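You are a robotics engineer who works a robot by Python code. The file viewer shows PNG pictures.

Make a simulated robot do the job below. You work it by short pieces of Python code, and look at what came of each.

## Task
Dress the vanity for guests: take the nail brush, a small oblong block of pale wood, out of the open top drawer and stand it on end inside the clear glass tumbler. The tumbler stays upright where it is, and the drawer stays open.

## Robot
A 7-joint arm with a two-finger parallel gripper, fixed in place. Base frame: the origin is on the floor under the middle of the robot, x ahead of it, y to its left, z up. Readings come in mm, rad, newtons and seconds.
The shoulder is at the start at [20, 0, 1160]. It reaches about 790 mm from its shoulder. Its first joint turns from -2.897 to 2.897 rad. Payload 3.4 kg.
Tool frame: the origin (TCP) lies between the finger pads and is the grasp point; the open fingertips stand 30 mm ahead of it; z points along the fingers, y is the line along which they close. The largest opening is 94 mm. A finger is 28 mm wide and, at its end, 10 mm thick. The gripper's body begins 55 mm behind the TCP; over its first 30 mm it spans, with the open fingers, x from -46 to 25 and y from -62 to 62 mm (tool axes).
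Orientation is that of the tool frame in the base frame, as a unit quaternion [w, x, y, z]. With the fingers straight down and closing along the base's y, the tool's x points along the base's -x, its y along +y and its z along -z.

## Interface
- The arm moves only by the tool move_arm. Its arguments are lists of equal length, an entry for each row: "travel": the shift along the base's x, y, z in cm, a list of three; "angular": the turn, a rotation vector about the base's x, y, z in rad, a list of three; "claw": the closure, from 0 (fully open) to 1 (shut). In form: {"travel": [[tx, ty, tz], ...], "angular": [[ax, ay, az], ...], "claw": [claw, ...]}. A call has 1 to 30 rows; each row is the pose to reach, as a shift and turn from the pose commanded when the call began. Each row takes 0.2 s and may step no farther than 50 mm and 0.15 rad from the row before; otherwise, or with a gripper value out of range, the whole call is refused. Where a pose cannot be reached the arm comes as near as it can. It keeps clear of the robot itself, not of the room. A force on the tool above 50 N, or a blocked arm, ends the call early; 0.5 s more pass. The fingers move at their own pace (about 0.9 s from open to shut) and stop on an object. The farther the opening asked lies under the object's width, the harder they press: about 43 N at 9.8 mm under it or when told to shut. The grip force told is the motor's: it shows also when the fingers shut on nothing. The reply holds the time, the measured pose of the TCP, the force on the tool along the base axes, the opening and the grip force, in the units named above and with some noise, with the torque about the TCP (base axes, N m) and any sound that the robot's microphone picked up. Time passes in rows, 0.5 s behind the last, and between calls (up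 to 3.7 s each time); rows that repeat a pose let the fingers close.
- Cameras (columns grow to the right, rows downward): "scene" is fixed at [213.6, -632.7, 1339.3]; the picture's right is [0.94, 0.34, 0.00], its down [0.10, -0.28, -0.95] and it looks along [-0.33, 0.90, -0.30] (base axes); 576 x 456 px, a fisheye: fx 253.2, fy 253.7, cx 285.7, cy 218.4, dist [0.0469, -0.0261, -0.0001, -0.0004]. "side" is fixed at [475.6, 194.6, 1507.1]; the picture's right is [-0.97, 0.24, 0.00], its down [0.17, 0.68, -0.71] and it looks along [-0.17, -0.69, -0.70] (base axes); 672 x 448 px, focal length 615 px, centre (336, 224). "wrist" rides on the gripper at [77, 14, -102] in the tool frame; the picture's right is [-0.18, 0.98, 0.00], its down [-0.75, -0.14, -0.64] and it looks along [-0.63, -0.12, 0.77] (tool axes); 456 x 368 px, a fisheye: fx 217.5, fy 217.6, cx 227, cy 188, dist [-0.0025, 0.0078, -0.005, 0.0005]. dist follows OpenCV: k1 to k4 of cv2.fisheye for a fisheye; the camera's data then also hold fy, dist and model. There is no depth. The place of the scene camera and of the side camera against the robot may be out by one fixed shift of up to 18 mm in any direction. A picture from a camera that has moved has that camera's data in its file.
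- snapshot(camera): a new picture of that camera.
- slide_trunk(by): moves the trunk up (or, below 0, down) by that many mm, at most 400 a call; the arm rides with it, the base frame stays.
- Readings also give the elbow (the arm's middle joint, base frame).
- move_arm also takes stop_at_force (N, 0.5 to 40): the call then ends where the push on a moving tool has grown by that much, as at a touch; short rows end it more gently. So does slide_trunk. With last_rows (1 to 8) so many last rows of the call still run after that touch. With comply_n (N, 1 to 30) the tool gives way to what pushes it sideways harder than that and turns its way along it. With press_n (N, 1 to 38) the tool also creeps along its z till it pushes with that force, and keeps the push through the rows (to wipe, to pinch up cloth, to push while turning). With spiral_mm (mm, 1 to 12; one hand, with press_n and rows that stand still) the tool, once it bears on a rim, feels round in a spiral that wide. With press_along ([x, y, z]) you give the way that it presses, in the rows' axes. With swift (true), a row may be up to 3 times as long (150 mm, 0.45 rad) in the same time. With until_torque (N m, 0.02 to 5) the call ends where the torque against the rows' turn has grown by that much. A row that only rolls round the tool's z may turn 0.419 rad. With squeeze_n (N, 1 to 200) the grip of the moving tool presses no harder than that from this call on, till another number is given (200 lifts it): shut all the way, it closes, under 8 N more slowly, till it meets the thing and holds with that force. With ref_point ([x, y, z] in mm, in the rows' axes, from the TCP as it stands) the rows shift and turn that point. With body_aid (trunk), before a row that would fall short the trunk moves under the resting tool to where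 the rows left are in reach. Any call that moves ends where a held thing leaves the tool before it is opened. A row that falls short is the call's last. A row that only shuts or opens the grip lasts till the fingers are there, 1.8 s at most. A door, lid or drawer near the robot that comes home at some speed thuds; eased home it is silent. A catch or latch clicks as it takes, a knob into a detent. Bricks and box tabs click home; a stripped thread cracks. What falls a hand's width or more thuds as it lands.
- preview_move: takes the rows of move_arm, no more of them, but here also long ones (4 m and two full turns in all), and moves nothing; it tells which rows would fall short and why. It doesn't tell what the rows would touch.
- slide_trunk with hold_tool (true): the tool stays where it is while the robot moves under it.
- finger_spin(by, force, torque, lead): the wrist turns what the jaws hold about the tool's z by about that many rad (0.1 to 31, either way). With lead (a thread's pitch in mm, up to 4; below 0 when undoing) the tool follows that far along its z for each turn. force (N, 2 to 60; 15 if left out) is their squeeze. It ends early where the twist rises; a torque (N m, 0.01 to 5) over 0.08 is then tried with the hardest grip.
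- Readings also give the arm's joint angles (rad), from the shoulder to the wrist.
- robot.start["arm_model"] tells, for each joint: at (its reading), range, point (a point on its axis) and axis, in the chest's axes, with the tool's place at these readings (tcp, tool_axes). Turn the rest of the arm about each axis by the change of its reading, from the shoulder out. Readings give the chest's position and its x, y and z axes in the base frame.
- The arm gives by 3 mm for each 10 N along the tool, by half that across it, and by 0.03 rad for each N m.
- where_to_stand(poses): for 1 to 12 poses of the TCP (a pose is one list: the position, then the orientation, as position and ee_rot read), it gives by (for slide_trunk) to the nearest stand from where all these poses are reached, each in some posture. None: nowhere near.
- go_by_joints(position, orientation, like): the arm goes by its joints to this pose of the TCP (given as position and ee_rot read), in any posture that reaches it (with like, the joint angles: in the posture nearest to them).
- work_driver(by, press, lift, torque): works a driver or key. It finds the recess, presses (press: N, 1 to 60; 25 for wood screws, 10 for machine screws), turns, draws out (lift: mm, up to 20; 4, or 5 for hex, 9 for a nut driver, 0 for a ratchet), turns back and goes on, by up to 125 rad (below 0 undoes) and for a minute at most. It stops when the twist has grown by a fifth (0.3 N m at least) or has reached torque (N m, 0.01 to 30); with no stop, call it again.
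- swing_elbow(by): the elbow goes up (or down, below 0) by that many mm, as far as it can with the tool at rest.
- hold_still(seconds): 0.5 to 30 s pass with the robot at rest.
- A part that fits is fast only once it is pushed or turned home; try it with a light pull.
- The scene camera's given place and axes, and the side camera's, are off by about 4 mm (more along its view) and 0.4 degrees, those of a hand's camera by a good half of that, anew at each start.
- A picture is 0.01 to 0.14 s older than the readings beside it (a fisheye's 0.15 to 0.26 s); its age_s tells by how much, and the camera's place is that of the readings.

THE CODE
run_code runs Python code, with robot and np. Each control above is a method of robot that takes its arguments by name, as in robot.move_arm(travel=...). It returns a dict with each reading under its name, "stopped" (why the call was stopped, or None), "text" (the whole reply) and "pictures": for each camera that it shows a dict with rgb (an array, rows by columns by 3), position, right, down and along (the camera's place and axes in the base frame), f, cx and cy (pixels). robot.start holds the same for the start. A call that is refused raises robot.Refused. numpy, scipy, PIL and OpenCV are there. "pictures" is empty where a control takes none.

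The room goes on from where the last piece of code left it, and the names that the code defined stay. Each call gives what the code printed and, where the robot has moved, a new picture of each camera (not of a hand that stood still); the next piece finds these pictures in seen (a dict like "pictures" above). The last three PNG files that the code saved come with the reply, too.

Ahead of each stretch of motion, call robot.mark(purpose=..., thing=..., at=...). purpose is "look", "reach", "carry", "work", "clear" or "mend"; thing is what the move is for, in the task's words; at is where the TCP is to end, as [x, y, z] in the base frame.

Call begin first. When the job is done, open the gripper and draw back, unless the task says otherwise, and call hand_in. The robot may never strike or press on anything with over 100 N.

Request:
begin()

```text
The code runs in /workdir/runs/start0.
t: 0.0
position: [115.1, -401.0, 1102.2]
ee_rot: [0.0, 0.0, 1.0, 0.0]
ft_force: [1.4, 0.4, 0.7]
wrist_torque: [-0.01, 0.0, -0.01]
finger_gap: 94.1
gripper_force: 0.1
joint angles: [1.148, 0.508, -0.337, 1.693, -0.279, 0.946, -1.218]
elbow: [82.1, -173.9, 1424.4]
trunk travel left (down, up): [-280.0, 105.0]
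chest position: [0.4, -0.5, 1159.7]
chest axes: [[1.0, 0.0004, -0.0005], [-0.0004, 1.0, 0.0007], [0.0005, -0.0007, 1.0]]
at 0 s; pictures: scene, wrist, side
```

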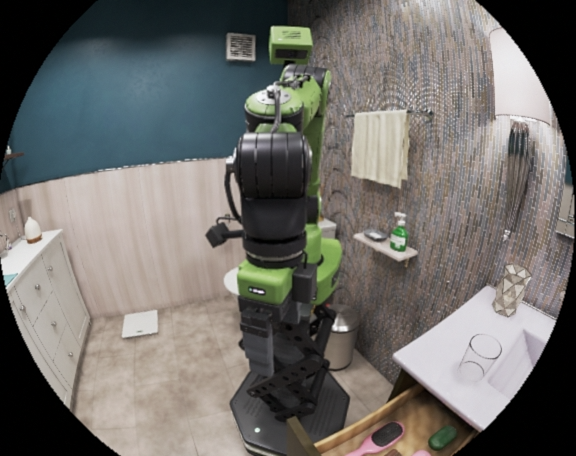

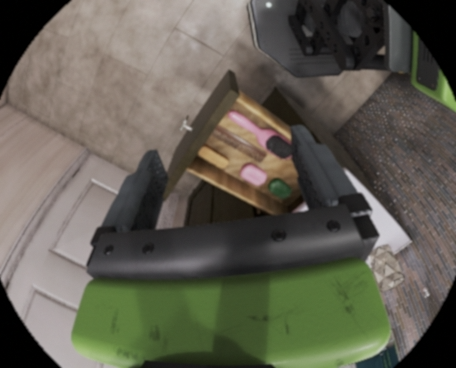

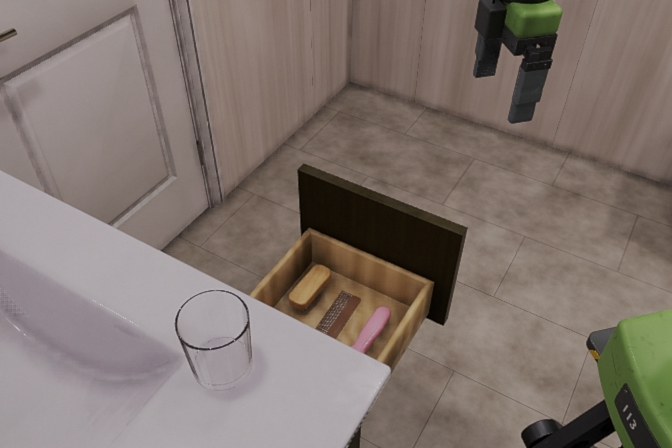

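```python
import cv2, json
from PIL import Image
S=robot.start
print({k:v for k,v in S.items() if k not in('pictures','text')})
for n,p in S['pictures'].items():
    print(n,{k:v for k,v in p.items() if k!='rgb'})
def crop(p,box,s,name):
    im=Image.fromarray(np.asarray(p['rgb']).astype(np.uint8)).crop(box)
    im=im.resize((im.width*s,im.height*s),Image.BICUBIC); im.save(name)
P=S['pictures']
crop(P['side'],(160,150,480,410),4,'a.png')
crop(P['scene'],(280,300,576,456),4,'b.png')
crop(P['wrist'],(150,60,330,240),6,'c.png')
```

```text
{'stopped': None, 't': 0.0, 'position': [115.1, -401.0, 1102.2], 'ee_rot': [0.0, 0.0, 1.0, 0.0], 'ft_force': [1.4, 0.4, 0.7], 'wrist_torque': [-0.01, 0.0, -0.01], 'finger_gap': 94.1, 'gripper_force': 0.1, 'joint angles': [1.148, 0.508, -0.337, 1.693, -0.279, 0.946, -1.218], 'elbow': [82.1, -173.9, 1424.4], 'trunk travel left (down, up)': [-280.0, 105.0], 'chest position': [0.4, -0.5, 1159.7], 'chest axes': [[1.0, 0.0004, -0.0005], [-0.0004, 1.0, 0.0007], [0.0005, -0.0007, 1.0]], 'arm_model': {'at': [1.14878, 0.50789, -0.33755, 1.69314, -0.27908, 0.94632, -1.21824], 'range': [[-2.86234, 2.86234], [-1.46608, 2.05949], [-2.56563, 2.56563], [0.03491, 2.56563], [-1.46608, 1.46608], [-2.00713, 2.00713], [-3.00197, 3.00197]], 'point': [[19.5, 0.7, -153.5], [19.4, 0.8, 0.8], [38.6, -42.0, 85.2], [84.7, -172.5, 266.4], [93.7, -344.7, 190.3], [113.9, -399.4, 148.4], [113.9, -399.4, 78.4]], 'axis': [[0.0005, -0.0007, -1.0], [0.9123, 0.4095, 0.0002], [0.1988, -0.4432, 0.8741], [0.9794, 0.1224, -0.1607], [-0.2017, 0.5482, -0.8117], [0.9384, 0.3456, 0.0003], [0.0005, -0.0006, -1.0]], 'slides': [False, False, False, False, False, False, False], 'tcp': [114.0, -399.5, -56.6], 'tool_axes': [[-1.0, -0.0003, -0.0005], [-0.0003, 1.0, -0.0006], [0.0005, -0.0006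, -1.0]]}}
scene {'position': array([ 213.6, -632.7, 1339.3]), 'right': array([0.9391, 0.3437, 0.    ]), 'down': array([ 0.103 , -0.2813, -0.9541]), 'along': array([-0.3279,  0.8959, -0.2996]), 'f': 253.2, 'cx': 285.7, 'cy': 218.4, 'fy': 253.7, 'dist': array([ 0.0469, -0.0261, -0.0001, -0.0004]), 'model': 'fisheye', 'age_s': 0.21}
wrist {'position': array([  37.8, -386.6, 1203.3]), 'right': array([1.820e-01, 9.833e-01, 2.000e-04]), 'down': array([ 0.7535, -0.1396,  0.6425]), 'along': array([ 0.6318, -0.1168, -0.7664]), 'f': 217.5, 'cx': 227.0, 'cy': 188.0, 'fy': 217.6, 'dist': array([-0.0025,  0.0078, -0.005 ,  0.0005]), 'model': 'fisheye', 'age_s': 0.193}
side {'position': array([ 475.6,  194.6, 1507.1]), 'right': array([-0.9701,  0.2426,  0.    ]), 'down': array([ 0.1709,  0.6833, -0.7098]), 'along': array([-0.1722, -0.6886, -0.7044]), 'f': 615.4, 'cx': 336.0, 'cy': 224.0, 'age_s': 0.046}
at 0 s; pictures: a.png, b.png, c.png
```

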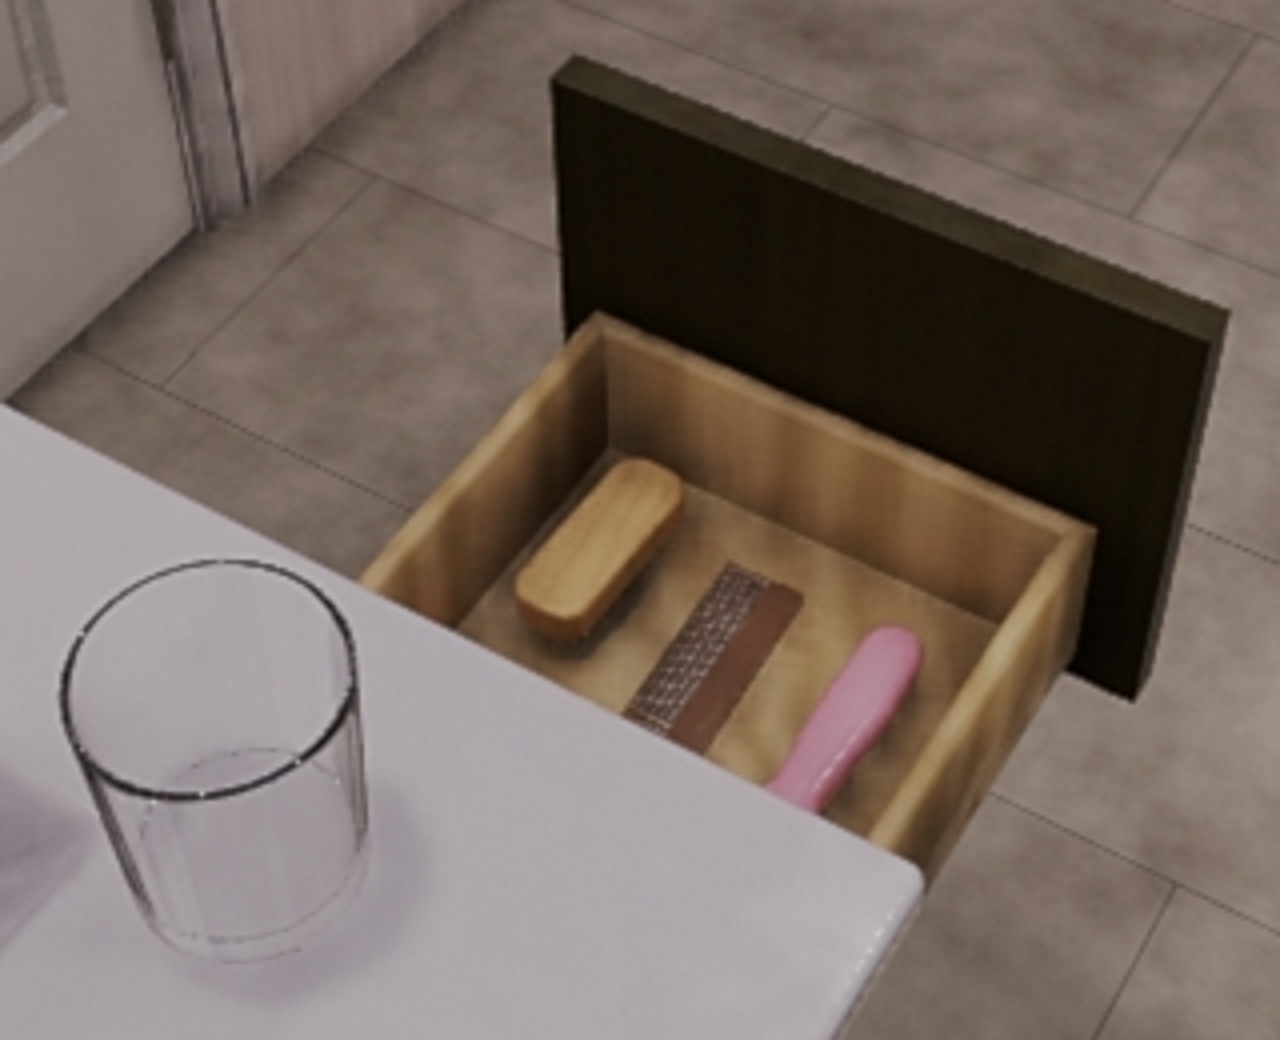

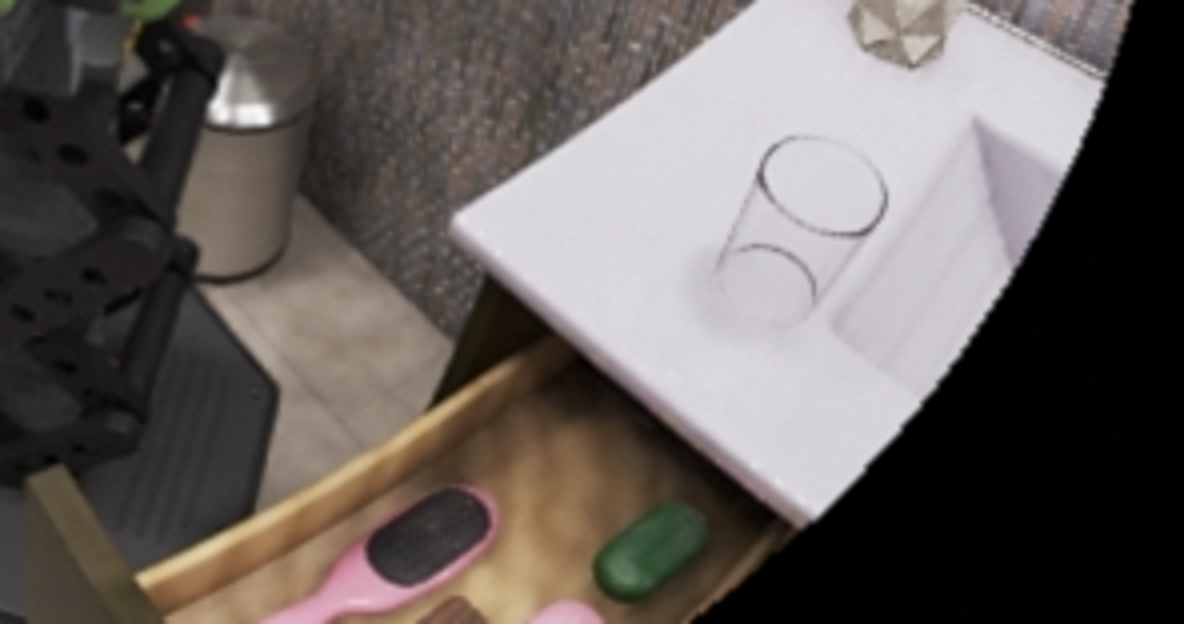

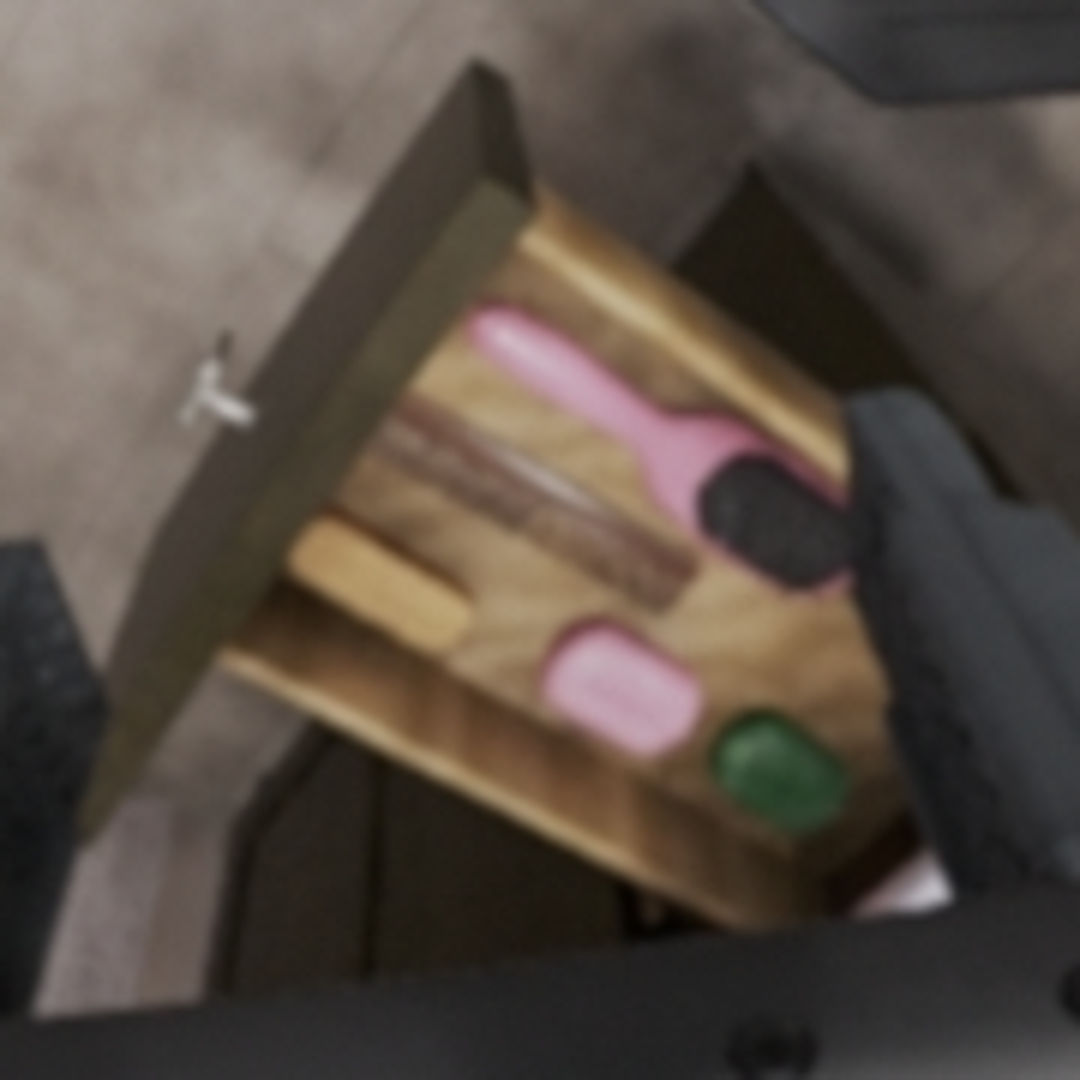

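```python
from scipy.spatial.transform import Rotation as Rot
from scipy.optimize import least_squares
np.set_printoptions(precision=3,suppress=True,linewidth=150)
def axes(p): return np.array([p['right'],p['down'],p['along']],float)
def ray(p,u,v):
    x=(u-p['cx'])/p['f']; y=(v-p['cy'])/p.get('fy',p['f'])
    if p.get('model')=='fisheye':
        td=np.hypot(x,y); k=p['dist']; t=td
        for i in range(30):
            t=td/(1+k[0]*t**2+k[1]*t**4+k[2]*t**6+k[3]*t**8)
        d=np.array([np.sin(t)*x/td,np.sin(t)*y/td,np.cos(t)])
    else: d=np.array([x,y,1.])
    d=axes(p).T@d
    return np.array(p['position'],float),d/np.linalg.norm(d)
def proj(p,X):
    X=np.atleast_2d(np.asarray(X,float)); c=(X-p['position'])@axes(p).T
    if p.get('model')=='fisheye':
        r=np.hypot(c[:,0],c[:,1]); t=np.arctan2(r,c[:,2]); k=p['dist']
        td=t*(1+k[0]*t**2+k[1]*t**4+k[2]*t**6+k[3]*t**8)
        x=td*c[:,0]/r; y=td*c[:,1]/r
    else: x=c[:,0]/c[:,2]; y=c[:,1]/c[:,2]
    return np.c_[x*p['f']+p['cx'],y*p.get('fy',p['f'])+p['cy']]
def tri(*rs):
    A=np.zeros((3,3));b=np.zeros(3)
    for o,d in rs:
        M=np.eye(3)-np.outer(d,d);A+=M;b+=M@o
    X=np.linalg.solve(A,b)
    return X,[round(float(np.linalg.norm(np.cross(X-o,d))),1) for o,d in rs]
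def onz(r,z):
    o,d=r; return o+d*(z-o[2])/d[2]
def avg(cam,n=8):
    ps=[robot.snapshot(camera=cam)['pictures'][cam] for i in range(n)]
    p=dict(ps[-1]); p['rgb']=np.mean([q['rgb'] for q in ps],0)
    for k in('position','right','down','along'): p[k]=np.mean([q[k] for q in ps],0)
    return p
A0={c:avg(c) for c in('side','scene','wrist')}
def cr(p,box,s):
    return lambda X,Y: ray(p,box[0]+X/s-0.5,box[1]+Y/s-0.5)
a=cr(P['side'],(160,150),4); b=cr(P['scene'],(280,300),4); c=cr(P['wrist'],(150,60),6)
print('counter corner',tri(a(922,872),b(452,217)))
print('rim centre',tri(a(209,680),b(822,186)))
print('base centre',tri(a(252,850),b(765,285)))
print('front top inner near',tri(a(1208,343),b(62,465),c(533,207)))
print('front top outer near',tri(a(1229,312),b(27,480),c(487,178)))
print('front top inner far',tri(a(552,80),c(85,850)))
print('box corner near',tri(a(1094,528),b(137,577),c(535,213)))
print('box corner far',tri(a(598,312),c(218,665)))
print('brush centre top',tri(a(600,538),c(380,585)))
print('pink end',tri(a(897,632),c(478,322)))
crop(A0['side'],(270,215,370,325),10,'a.png')
crop(A0['side'],(440,0,600,140),7,'b.png')
crop(A0['scene'],(190,200,350,400),5,'c.png')
```

```text
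counter corner (array([ 316.891, -172.62 ,  877.662]), [1.4, 1.4])
rim centre (array([ 508.745, -221.985,  969.836]), [0.0, 0.0])
base centre (array([ 508.303, -220.857,  889.048]), [0.5, 0.5])
front top inner near (array([ 137.9  , -380.407,  851.352]), [2.3, 5.2, 6.0])
front top outer near (array([ 125.56 , -392.781,  852.252]), [1.7, 3.1, 3.9])
front top inner far (array([ 345.044, -593.612,  845.616]), [0.1, 0.1])
box corner near (array([ 175.018, -383.078,  746.044]), [4.4, 12.0, 8.3])
box corner far (array([ 337.032, -551.488,  745.947]), [0.8, 0.8])
brush centre top (array([ 353.07 , -486.076,  674.314]), [0.1, 0.1])
pink end (array([ 237.365, -417.779,  657.1  ]), [0.2, 0.2])
at 0 s; pictures: a.png, b.png, c.png
```

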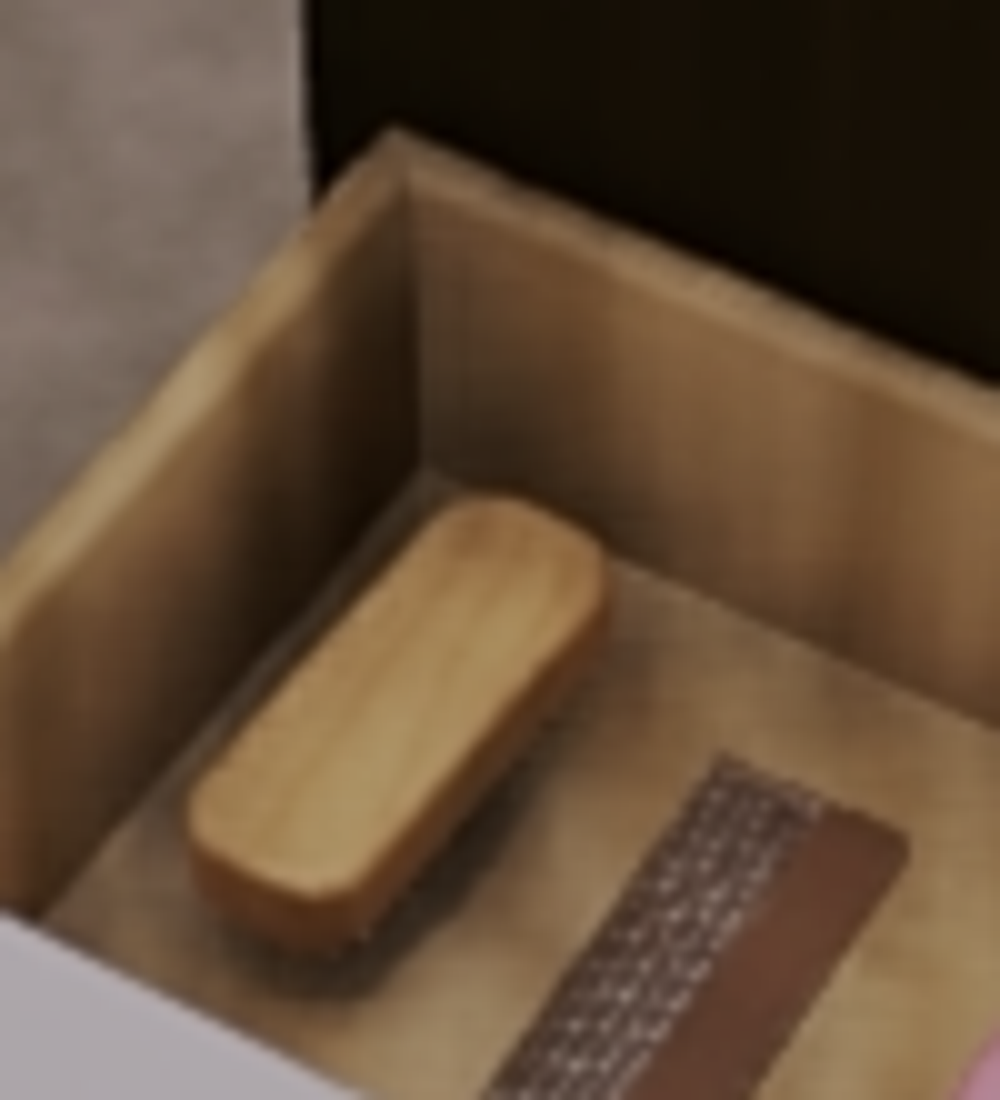

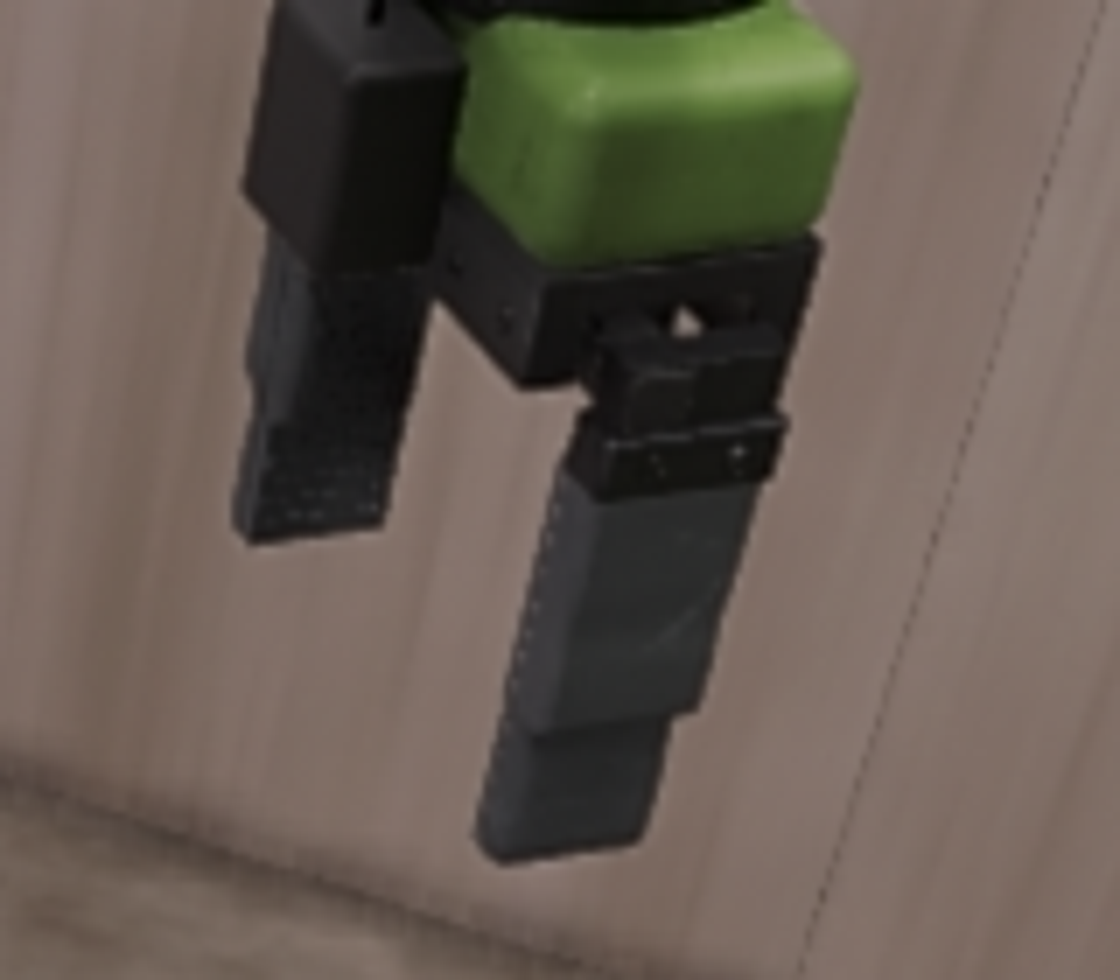

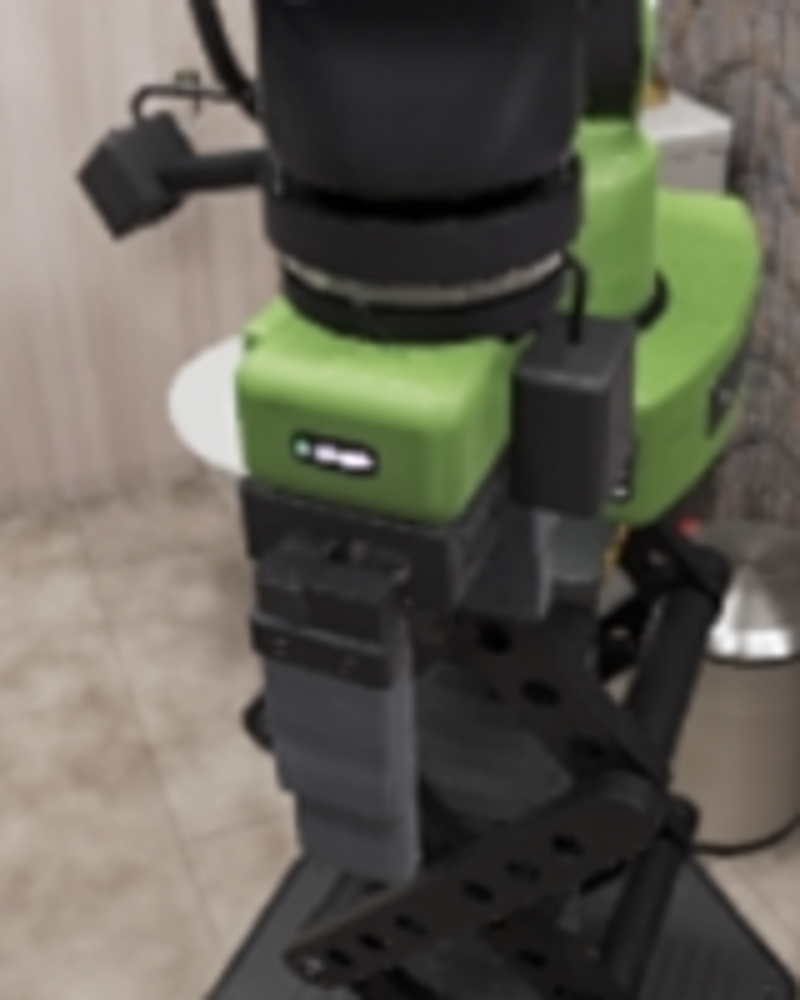

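```python
T=np.array(S['position'])
def show(p,X,box,s): return (proj(p,X)+0.5-np.array(box))*s
print('side far inner',show(P['side'],[T+[13,-47,-30],T+[-13,-47,-30]],(440,0),7),'obs (250,545),(383,527)')
print('side near outer',show(P['side'],[T+[13,57,-30],T+[-13,57,-30]],(440,0),7),'obs (500,865),(638,843)')
print('scene outer',show(P['scene'],[T+[-13,-57,-30],T+[13,-57,-30]],(190,200),5),'obs (303,862),(400,882)')
print('wrist tips',proj(P['wrist'],[T+[-13,-47,-30],T+[-13,47,-30],T+[-13,-57,-30],T+[-13,57,-30]]))
a2=cr(P['side'],(270,215),10)
for z in (674,):
    pts={'A':(440,505),'B':(195,790),'C':(603,590),'D':(360,878),'endfar':(555,515),'endnear':(250,875)}
    for k,v in pts.items(): print(k,onz(a2(*v),z))
print('inner top corner',onz(a2(408,170),746),'outer',onz(a2(395,125),746))
for z in (640,650,660): print('floor corner',onz(a2(425,470),z))
print('near inner top',onz(a(1066,535),746),'near outer',onz(a(1094,528),746), onz(a(868,838),746), onz(a(900,853),746))
print('far wall',onz(a(360,578),746),onz(a(380,592),746))
print('front',[onz(a(*v),848) for v in[(552,80),(576,55),(1208,343),(1229,312)]])
print('counter edge',[onz(a(*v),878) for v in[(5,403),(360,582),(915,862),(830,1038)]])
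crop(A0['side'],(165,280,275,400),9,'a.png')
crop(A0['scene'],(440,320,520,395),12,'b.png')
crop(A0['wrist'],(70,60,420,300),3,'c.png')
```

```text
side far inner [[240.827 560.525]
 [369.132 542.552]] obs (250,545),(383,527)
side near outer [[482.08  877.629]
 [621.32  856.005]] obs (500,865),(638,843)
scene outer [[299.534 885.105]
 [396.575 917.036]] obs (303,862),(400,882)
wrist tips [[158.689 149.813]
 [292.361 127.692]
 [146.526 152.492]
 [306.372 126.139]]
A [ 336.679 -527.954  674.   ]
B [ 391.914 -474.334  674.   ]
C [ 312.939 -501.296  674.   ]
D [ 368.278 -448.729  674.   ]
endfar [ 317.138 -520.602  674.   ]
endnear [ 386.33  -453.906  674.   ]
inner top corner [ 337.262 -542.327  746.   ] outer [ 337.107 -553.654  746.   ]
floor corner [ 331.844 -566.696  640.   ]
floor corner [ 333.502 -557.916  650.   ]
floor corner [ 335.16  -549.137  660.   ]
near inner top [ 182.463 -383.887  746.   ] near outer [ 170.319 -384.596  746.   ] [ 299.903 -267.966  746.   ] [ 290.595 -259.209  746.   ]
far wall [ 459.698 -430.63   746.   ] [ 453.115 -421.782  746.   ]
front [array([ 345.489, -590.611,  848.   ]), array([ 332.379, -604.287,  848.   ]), array([ 138.495, -381.13 ,  848.   ]), array([ 124.54 , -394.475,  848.   ])]
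counter edge [array([ 570.948, -429.245,  878.   ]), array([ 462.697, -320.548,  878.   ]), array([ 319.303, -176.495,  878.   ]), array([ 359.283, -128.229,  878.   ])]
at 0 s; pictures: a.png, b.png, c.png
```

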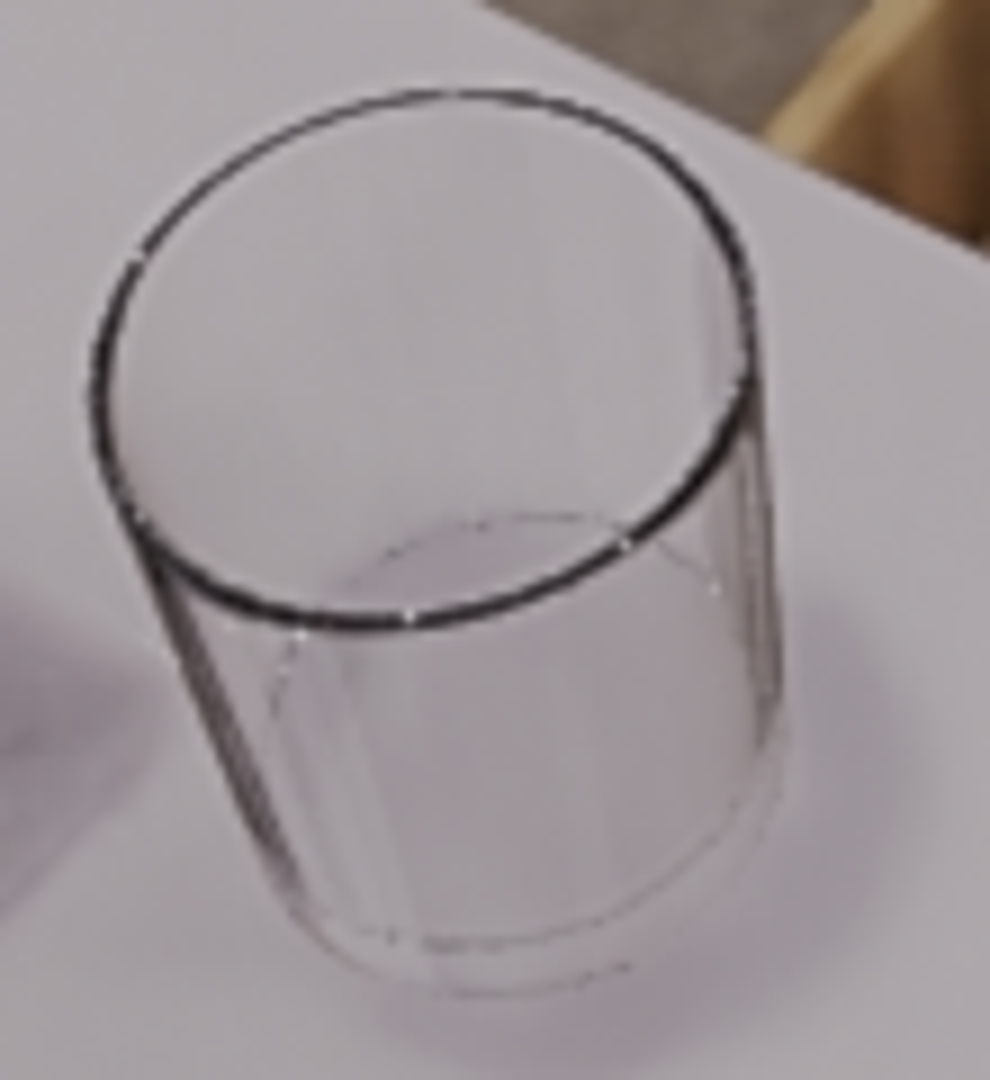

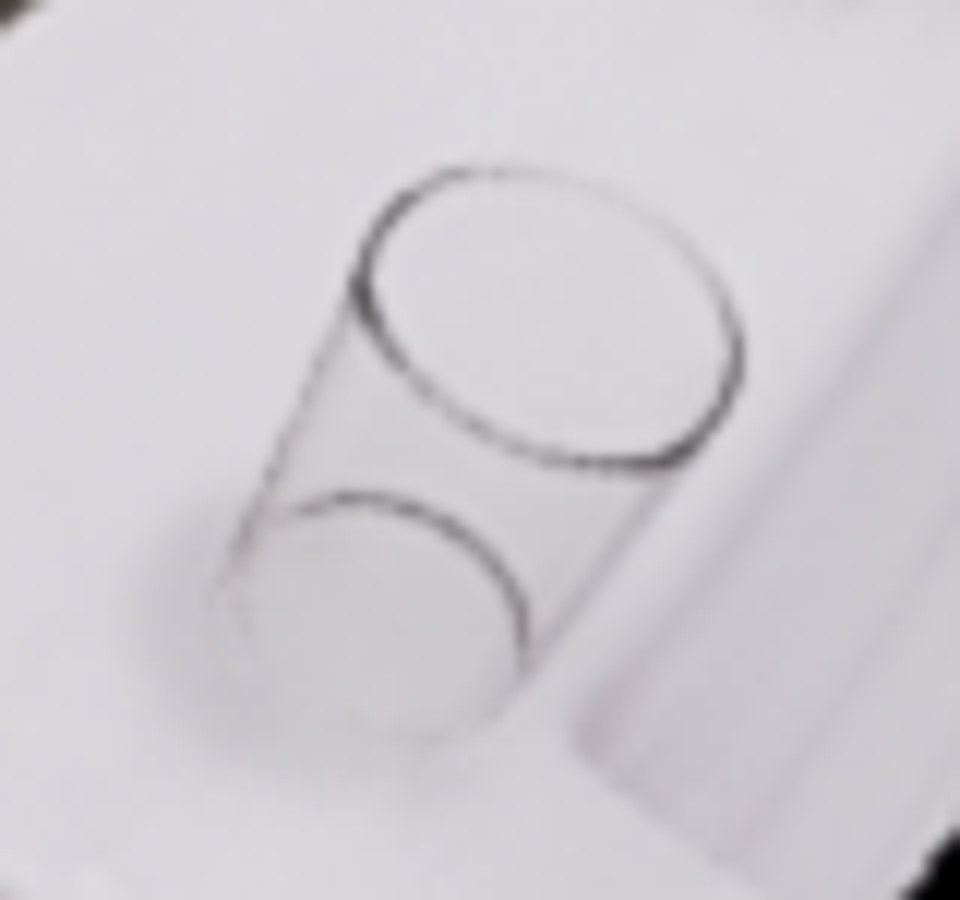

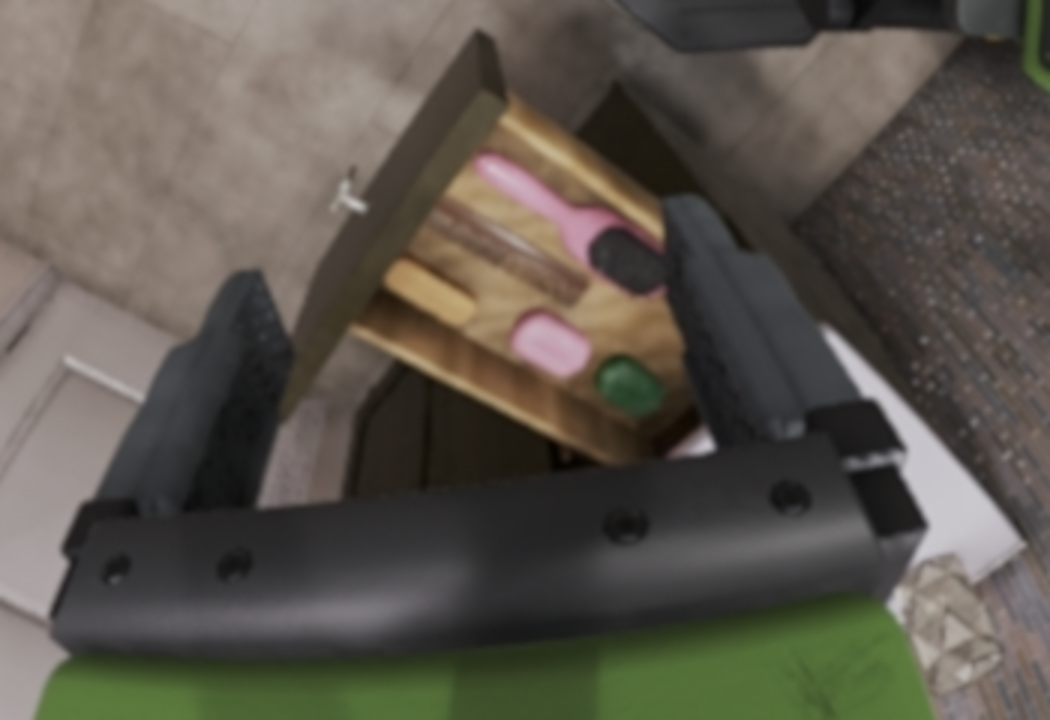

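```python
sa=cr(P['side'],(165,280),9); sb=cr(P['scene'],(440,320),12)
rimA=[(450,94),(300,130),(200,195),(140,260),(99,390),(135,517),(230,598),(350,624),(500,603),(625,543),(720,450),(750,320),(715,210),(650,143),(550,103)]
rimB=[(490,172),(410,200),(361,285),(400,365),(480,433),(600,466),(670,460),(720,410),(740,355),(700,255),(620,197)]
def fitcirc(sets,x0):
    def f(x): return [np.linalg.norm(onz(r,x[2])[:2]-x[:2])-x[3] for r in sets]
    s=least_squares(f,x0); return s.x,np.std(s.fun)
print('rim',fitcirc([sa(*p) for p in rimA]+[sb(*p) for p in rimB],[508,-222,970,38]))
botA=[(540,513),(390,553),(275,700),(715,587),(450,944),(600,922),(720,840),(365,933)]
botB=[(300,513),(365,497),(450,522),(505,580),(525,650)]
print('inner bottom',fitcirc([sa(*p) for p in botA]+[sb(*p) for p in botB],[508,-222,888,32]))
for z in (880,885,890,895):
    pts=np.array([onz(sa(*p),z)[:2] for p in botA]); s=least_squares(lambda x:np.linalg.norm(pts-x[:2],axis=1)-x[2],[508,-222,32]); print(z,s.x)
U=np.array([0.709,0.705,0]);U/=np.linalg.norm(U);W=np.array([U[1],-U[0],0]);Z=np.array([0,0,1.])
def uw(X): X=np.asarray(X); return np.array([X@U,X@W,X[...,2]])
def xyz(u,w,z): return u*U+w*W+z*Z
def quat(R): q=Rot.from_matrix(R).as_quat(); return [float(q[3]),float(q[0]),float(q[1]),float(q[2])]
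def mat(q): return Rot.from_quat([q[1],q[2],q[3],q[0]]).as_matrix()
def Rpick(th,sx,lean=0):
    th=np.radians(th); z=-np.sin(th)*U-np.cos(th)*Z; x=sx*(np.cos(th)*U-np.sin(th)*Z)
    R=np.c_[x,np.cross(z,x),z]
    return Rot.from_rotvec(-U*np.radians(lean)).as_matrix()@R
print(Rpick(0,1,10)[:,2]@W)
def Rplace(th,sx,az):
    th=np.radians(th);h=np.array([np.cos(np.radians(az)),np.sin(np.radians(az)),0])
    z=np.cos(th)*h-np.sin(th)*Z; x=sx*(np.sin(th)*h+np.cos(th)*Z)
    return np.c_[x,np.cross(z,x),z]
for sx in(1,-1):
  for lean in (0,5,10):
    r=robot.where_to_stand(poses=[list(map(float,xyz(-50,593,685)))+quat(Rpick(20,sx,lean))]); print(sx,lean,r['text'])
```

```text
rim (array([ 509.125, -222.288,  971.87 ,   39.211]), np.float64(1.1290358906812))
inner bottom (array([ 509.215, -222.393,  890.801,   32.513]), np.float64(0.889180120517913))
880 [ 509.12  -229.547   33.114]
885 [ 508.852 -226.165   32.85 ]
890 [ 508.585 -222.783   32.586]
895 [ 508.318 -219.401   32.322]
0.17364817766693033
1 0 by: None
1 5 by: None
1 10 by: -200.0
-1 0 by: None
-1 5 by: None
-1 10 by: -200.0
at 0 s; pictures: scene, wrist, side
```

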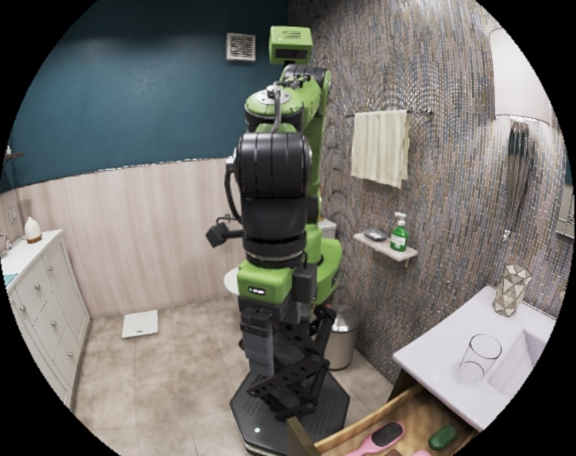

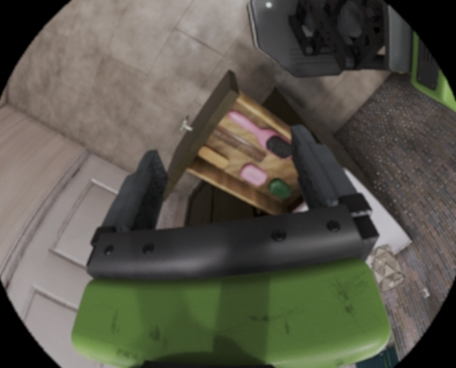

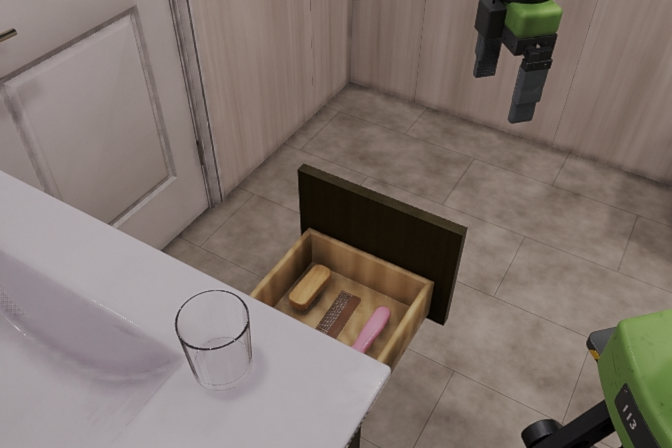

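```python
M=S['arm_model']; q0=np.array(M['at']); lim=np.array(M['range']); JP=np.array(M['point']); JA=np.array(M['axis']); JA/=np.linalg.norm(JA,axis=1)[:,None]
def fk(q,cz=1159.7):
    R=np.eye(3);t=np.zeros(3);pts=[]
    for i in range(7):
        pts.append(R@JP[i]+t)
        Ri=Rot.from_rotvec(JA[i]*(q[i]-q0[i])).as_matrix()
        t=R@(JP[i]-Ri@JP[i])+t; R=R@Ri
    o=np.array([0.4,-0.5,cz])
    return R@np.array(M['tcp'])+t+o,R@np.array(M['tool_axes']).T,np.array(pts)+o
def ik(p,R,qs,cz,reg=3):
    def f(q):
        pp,RR,_=fk(q,cz); return np.r_[pp-p,300*Rot.from_matrix(RR@R.T).as_rotvec(),reg*(q-qs)]
    s=least_squares(f,np.clip(qs,lim[:,0]+1e-3,lim[:,1]-1e-3),bounds=(lim[:,0],lim[:,1]))
    return s.x,np.linalg.norm(s.fun[:6])
def interp(p0,R0,p1,R1,n):
    rv=Rot.from_matrix(R1@R0.T).as_rotvec()
    return [(p0+(p1-p0)*s,Rot.from_rotvec(rv*s).as_matrix()@R0) for s in np.linspace(0,1,n+1)[1:]]
def follow(path,q,cz):
    em=0
    for p,R in path: q,e=ik(p,R,q,cz); em=max(em,e)
    return q,em
R0=mat(S['ee_rot'])
for cz in (1159.7-200,1159.7-260):
  for sx in(1,-1):
    for lean in (4,7,10):
        q,e=follow(interp(T+[0,0,cz-1159.7],R0,xyz(-30,540,850),Rpick(20,sx,lean),12)+interp(xyz(-30,540,850),Rpick(20,sx,lean),xyz(-50,590,685),Rpick(20,sx,lean),5),q0,cz)
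        pts=fk(q,cz)[2]; print(round(cz),sx,lean,q,round(e,1),'elbow',uw(pts[3]).round(),'j5',uw(pts[4]).round(),'j6',uw(pts[5]).round())
```

```text
960 1 4 [ 0.692  1.472 -0.121  0.584  0.445  1.005  1.282] 0.1 elbow [ 41. 336. 958.] j5 [ 49. 516. 903.] j6 [ 20. 577. 877.]
960 1 7 [ 0.702  1.405 -0.051  0.737  0.477  0.851  1.288] 0.0 elbow [ 40. 336. 980.] j5 [ 50. 510. 909.] j6 [ 20. 567. 876.]
960 1 10 [ 0.713  1.354 -0.008  0.861  0.478  0.721  1.32 ] 0.0 elbow [ 38. 335. 996.] j5 [ 50. 503. 913.] j6 [ 20. 557. 875.]
960 -1 4 [ 0.671  1.433 -0.365  0.686 -0.014  0.989 -1.474] 0.0 elbow [ 40. 336. 973.] j5 [ 28. 514. 912.] j6 [ 20. 577. 877.]
960 -1 7 [ 0.65   1.382 -0.361  0.82   0.006  0.862 -1.47 ] 0.0 elbow [ 47. 335. 989.] j5 [ 31. 507. 915.] j6 [ 20. 567. 876.]
960 -1 10 [ 0.634  1.343 -0.353  0.927  0.028  0.748 -1.465] 0.0 elbow [  52.  333. 1002.] j5 [ 33. 500. 917.] j6 [ 20. 557. 875.]
900 1 4 [ 0.684  1.337 -0.112  0.655  0.514  1.055  1.202] 0.0 elbow [ 44. 334. 942.] j5 [ 53. 517. 899.] j6 [ 20. 577. 877.]
900 1 7 [ 0.697  1.273 -0.044  0.796  0.531  0.911  1.223] 0.0 elbow [ 42. 330. 962.] j5 [ 53. 509. 904.] j6 [ 20. 567. 876.]
900 1 10 [0.711 1.222 0.    0.915 0.525 0.787 1.263] 0.0 elbow [ 38. 327. 978.] j5 [ 52. 501. 908.] j6 [ 20. 557. 875.]
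900 -1 4 [ 0.656  1.295 -0.389  0.767 -0.044  1.043 -1.488] 0.0 elbow [ 43. 331. 958.] j5 [ 28. 512. 908.] j6 [ 20. 577. 877.]
900 -1 7 [ 0.635  1.248 -0.388  0.887 -0.021  0.925 -1.488] 0.0 elbow [ 50. 327. 972.] j5 [ 30. 505. 911.] j6 [ 20. 567. 876.]
900 -1 10 [ 0.619  1.21  -0.381  0.988  0.004  0.816 -1.486] 0.0 elbow [ 54. 324. 984.] j5 [ 33. 497. 913.] j6 [ 20. 557. 875.]
at 0 s; pictures: none, as the robot has not moved
```

```python
G=np.array([510,-226,0.])
cz=1159.7-210
for sx in(1,-1):
    q,e=follow(interp(T+[0,0,cz-1159.7],R0,xyz(-30,540,850),Rpick(20,sx,5),12)+interp(xyz(-30,540,850),Rpick(20,sx,5),xyz(-50,590,685),Rpick(20,sx,5),5),q0,cz)
    q1,e=follow(interp(xyz(-50,590,685),Rpick(20,sx,5),xyz(-10,560,930),Rpick(10,sx,10),6),q,cz)
    print('lift',q1,e)
    for az in (45,25,5,-15,-35):
        Rp=Rplace(20,sx,az)
        q2,e=follow(interp(xyz(-10,560,930),Rpick(10,sx,10),G+1090*Z-20*Rp[:,2],Rp,12)+interp(G+1090*Z-20*Rp[:,2],Rp,G+985*Z-20*Rp[:,2],Rp,3),q1,cz)
        pts=fk(q2,cz)[2]; print(sx,az,q2,round(e,1),'elbow',pts[3].round(),'j5',pts[4].round(),'j6',pts[5].round(),uw(pts[5]).round())
```

```text
lift [0.699 0.828 0.004 0.939 0.512 1.171 1.184] 0.037488028379183275
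1 45 [1.277 1.346 1.869 1.014 0.936 0.951 1.114] 0.1 elbow [ 141. -288. 1032.] j5 [ 302. -360. 1100.] j6 [ 361. -376. 1062.] [  -9.  521. 1062.]
1 25 [1.548 1.219 1.609 1.631 0.249 0.434 1.81 ] 0.0 elbow [  61. -301. 1063.] j5 [ 248. -316. 1078.] j6 [ 318. -315. 1062.] [   3.  448. 1062.]
1 5 [ 1.582  0.953  1.418  1.94   0.081 -0.09   2.169] 0.0 elbow [  51. -265. 1133.] j5 [ 234. -256. 1090.] j6 [ 299. -244. 1062.] [  40.  384. 1062.]
1 -15 [ 1.378  0.637  1.199  2.102  0.219 -0.49   2.689] 0.0 elbow [  90. -191. 1202.] j5 [ 254. -173. 1112.] j6 [ 306. -171. 1062.] [  96.  337. 1062.]
1 -35 [ 1.126  1.09   1.828  1.96   1.466 -0.656  3.002] 24.3 elbow [ 171. -239. 1107.] j5 [ 308. -112. 1131.] j6 [ 343. -127. 1070.] [ 153.  332. 1070.]
lift [ 0.65   0.803 -0.29   1.003 -0.106  1.172 -1.501] 0.025666589638054602
-1 45 [ 1.349  1.185  1.255  1.18  -0.241  1.02  -1.225] 0.0 elbow [ 118. -287. 1062.] j5 [ 290. -365. 1055.] j6 [ 361. -376. 1062.] [  -9.  520. 1062.]
-1 25 [ 1.431  0.892  0.954  1.615 -0.503  0.405 -0.991] 0.0 elbow [  84. -256. 1137.] j5 [ 247. -322. 1070.] j6 [ 318. -315. 1062.] [   3.  448. 1062.]
-1 5 [ 1.285  0.597  0.658  1.927 -0.549 -0.124 -0.78 ] 0.0 elbow [  97. -189. 1201.] j5 [ 235. -256. 1092.] j6 [ 299. -244. 1062.] [  40.  384. 1062.]
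-1 -15 [ 0.927  0.398  0.421  2.103 -0.225 -0.491 -0.355] 0.0 elbow [ 123. -114. 1235.] j5 [ 256. -170. 1113.] j6 [ 306. -171. 1062.] [  96.  337. 1062.]
-1 -35 [ 0.457  0.386  0.303  2.096  0.515 -0.5    0.307] 0.0 elbow [ 160.  -57. 1236.] j5 [ 303.  -69. 1114.] j6 [ 337. -105. 1062.] [ 165.  312. 1062.]
at 0 s; pictures: none, as the robot has not moved
```

```python
from scipy.interpolate import CubicSpline, PchipInterpolator
cmd={'p':T.copy(),'R':R0.copy(),'c':0.0}
def rows(poses,claws):
    return dict(travel=[((p-cmd['p'])/10).tolist() for p,R in poses],angular=[Rot.from_matrix(R@cmd['R'].T).as_rotvec().tolist() for p,R in poses],claw=[float(c) for c in claws])
def ease(n):
    t=np.linspace(0,1,n+1)[1:]; return 0.5-0.5*np.cos(np.pi*t)
def line(p,R,n,c=None):
    c=cmd['c'] if c is None else c
    rv=Rot.from_matrix(R@cmd['R'].T).as_rotvec(); s=ease(n)
    return [(cmd['p']+(p-cmd['p'])*k,Rot.from_rotvec(rv*k).as_matrix()@cmd['R']) for k in s],[c]*n
def brief(r): print({k:r[k] for k in r if k not in('pictures','text','chest axes')})
def go(poses,claws,**kw):
    r=robot.move_arm(**rows(poses,claws),**kw); brief(r)
    if r['stopped']: cmd.update(p=np.array(r['position']),R=mat(r['ee_rot']),c=claws[-1]); print(r['text'])
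    else: cmd.update(p=poses[-1][0].copy(),R=poses[-1][1].copy(),c=claws[-1])
    print('err',np.array(r['position'])-poses[-1][0],Rot.from_matrix(mat(r['ee_rot'])@poses[-1][1].T).as_rotvec(),'uwz',uw(np.array(r['position'])))
    return r
tp=xyz(-50,570,1010)
ps,cs=line(tp,Rpick(20,-1,5),12,1-54/94)
pv=robot.preview_move(**rows(ps,cs)); print(pv['text'])
```

```text
every row is in reach
at 0 s; pictures: scene, wrist, side
```

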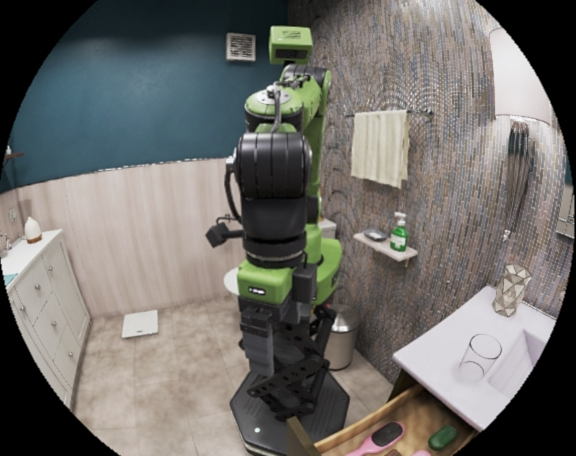

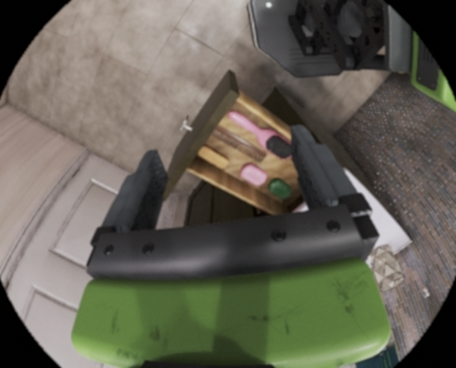

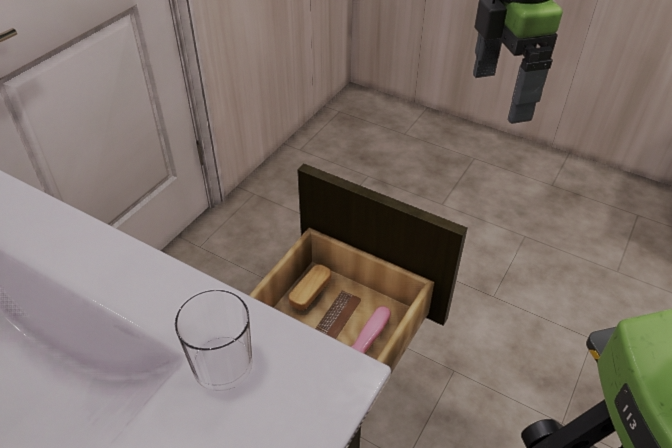

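```python
robot.mark(purpose='reach',thing='nail brush',at=tp.tolist())
r=go(ps,cs); r1=r
A1={c:avg(c) for c in('side','scene','wrist')}
crop(A1['wrist'],(100,40,360,260),4,'a.png')
```

```text
{'stopped': None, 't': 2.9, 'position': [367.4, -439.7, 1008.6], 'ee_rot': [-0.144, -0.368, 0.913, -0.103], 'ft_force': [0.8, 0.1, 0.3], 'wrist_torque': [0.0, 0.03, -0.01], 'finger_gap': 53.9, 'gripper_force': 0.1, 'joint angles': [0.6, 1.075, -0.436, 1.016, -0.066, 1.002, -1.508], 'elbow': [258.3, -179.6, 1286.1], "joints allow a turn about the tool's z of": [5.585, -2.443], 'trunk travel left (down, up)': [-280.0, 105.0], 'chest position': [2.7, -1.3, 1158.9]}
err [ 0.946 -0.255 -1.4  ] [ 0.005  0.002 -0.002] uwz [ -49.509  570.848 1008.6  ]
at 3 s; pictures: scene, wrist, side, a.png
```

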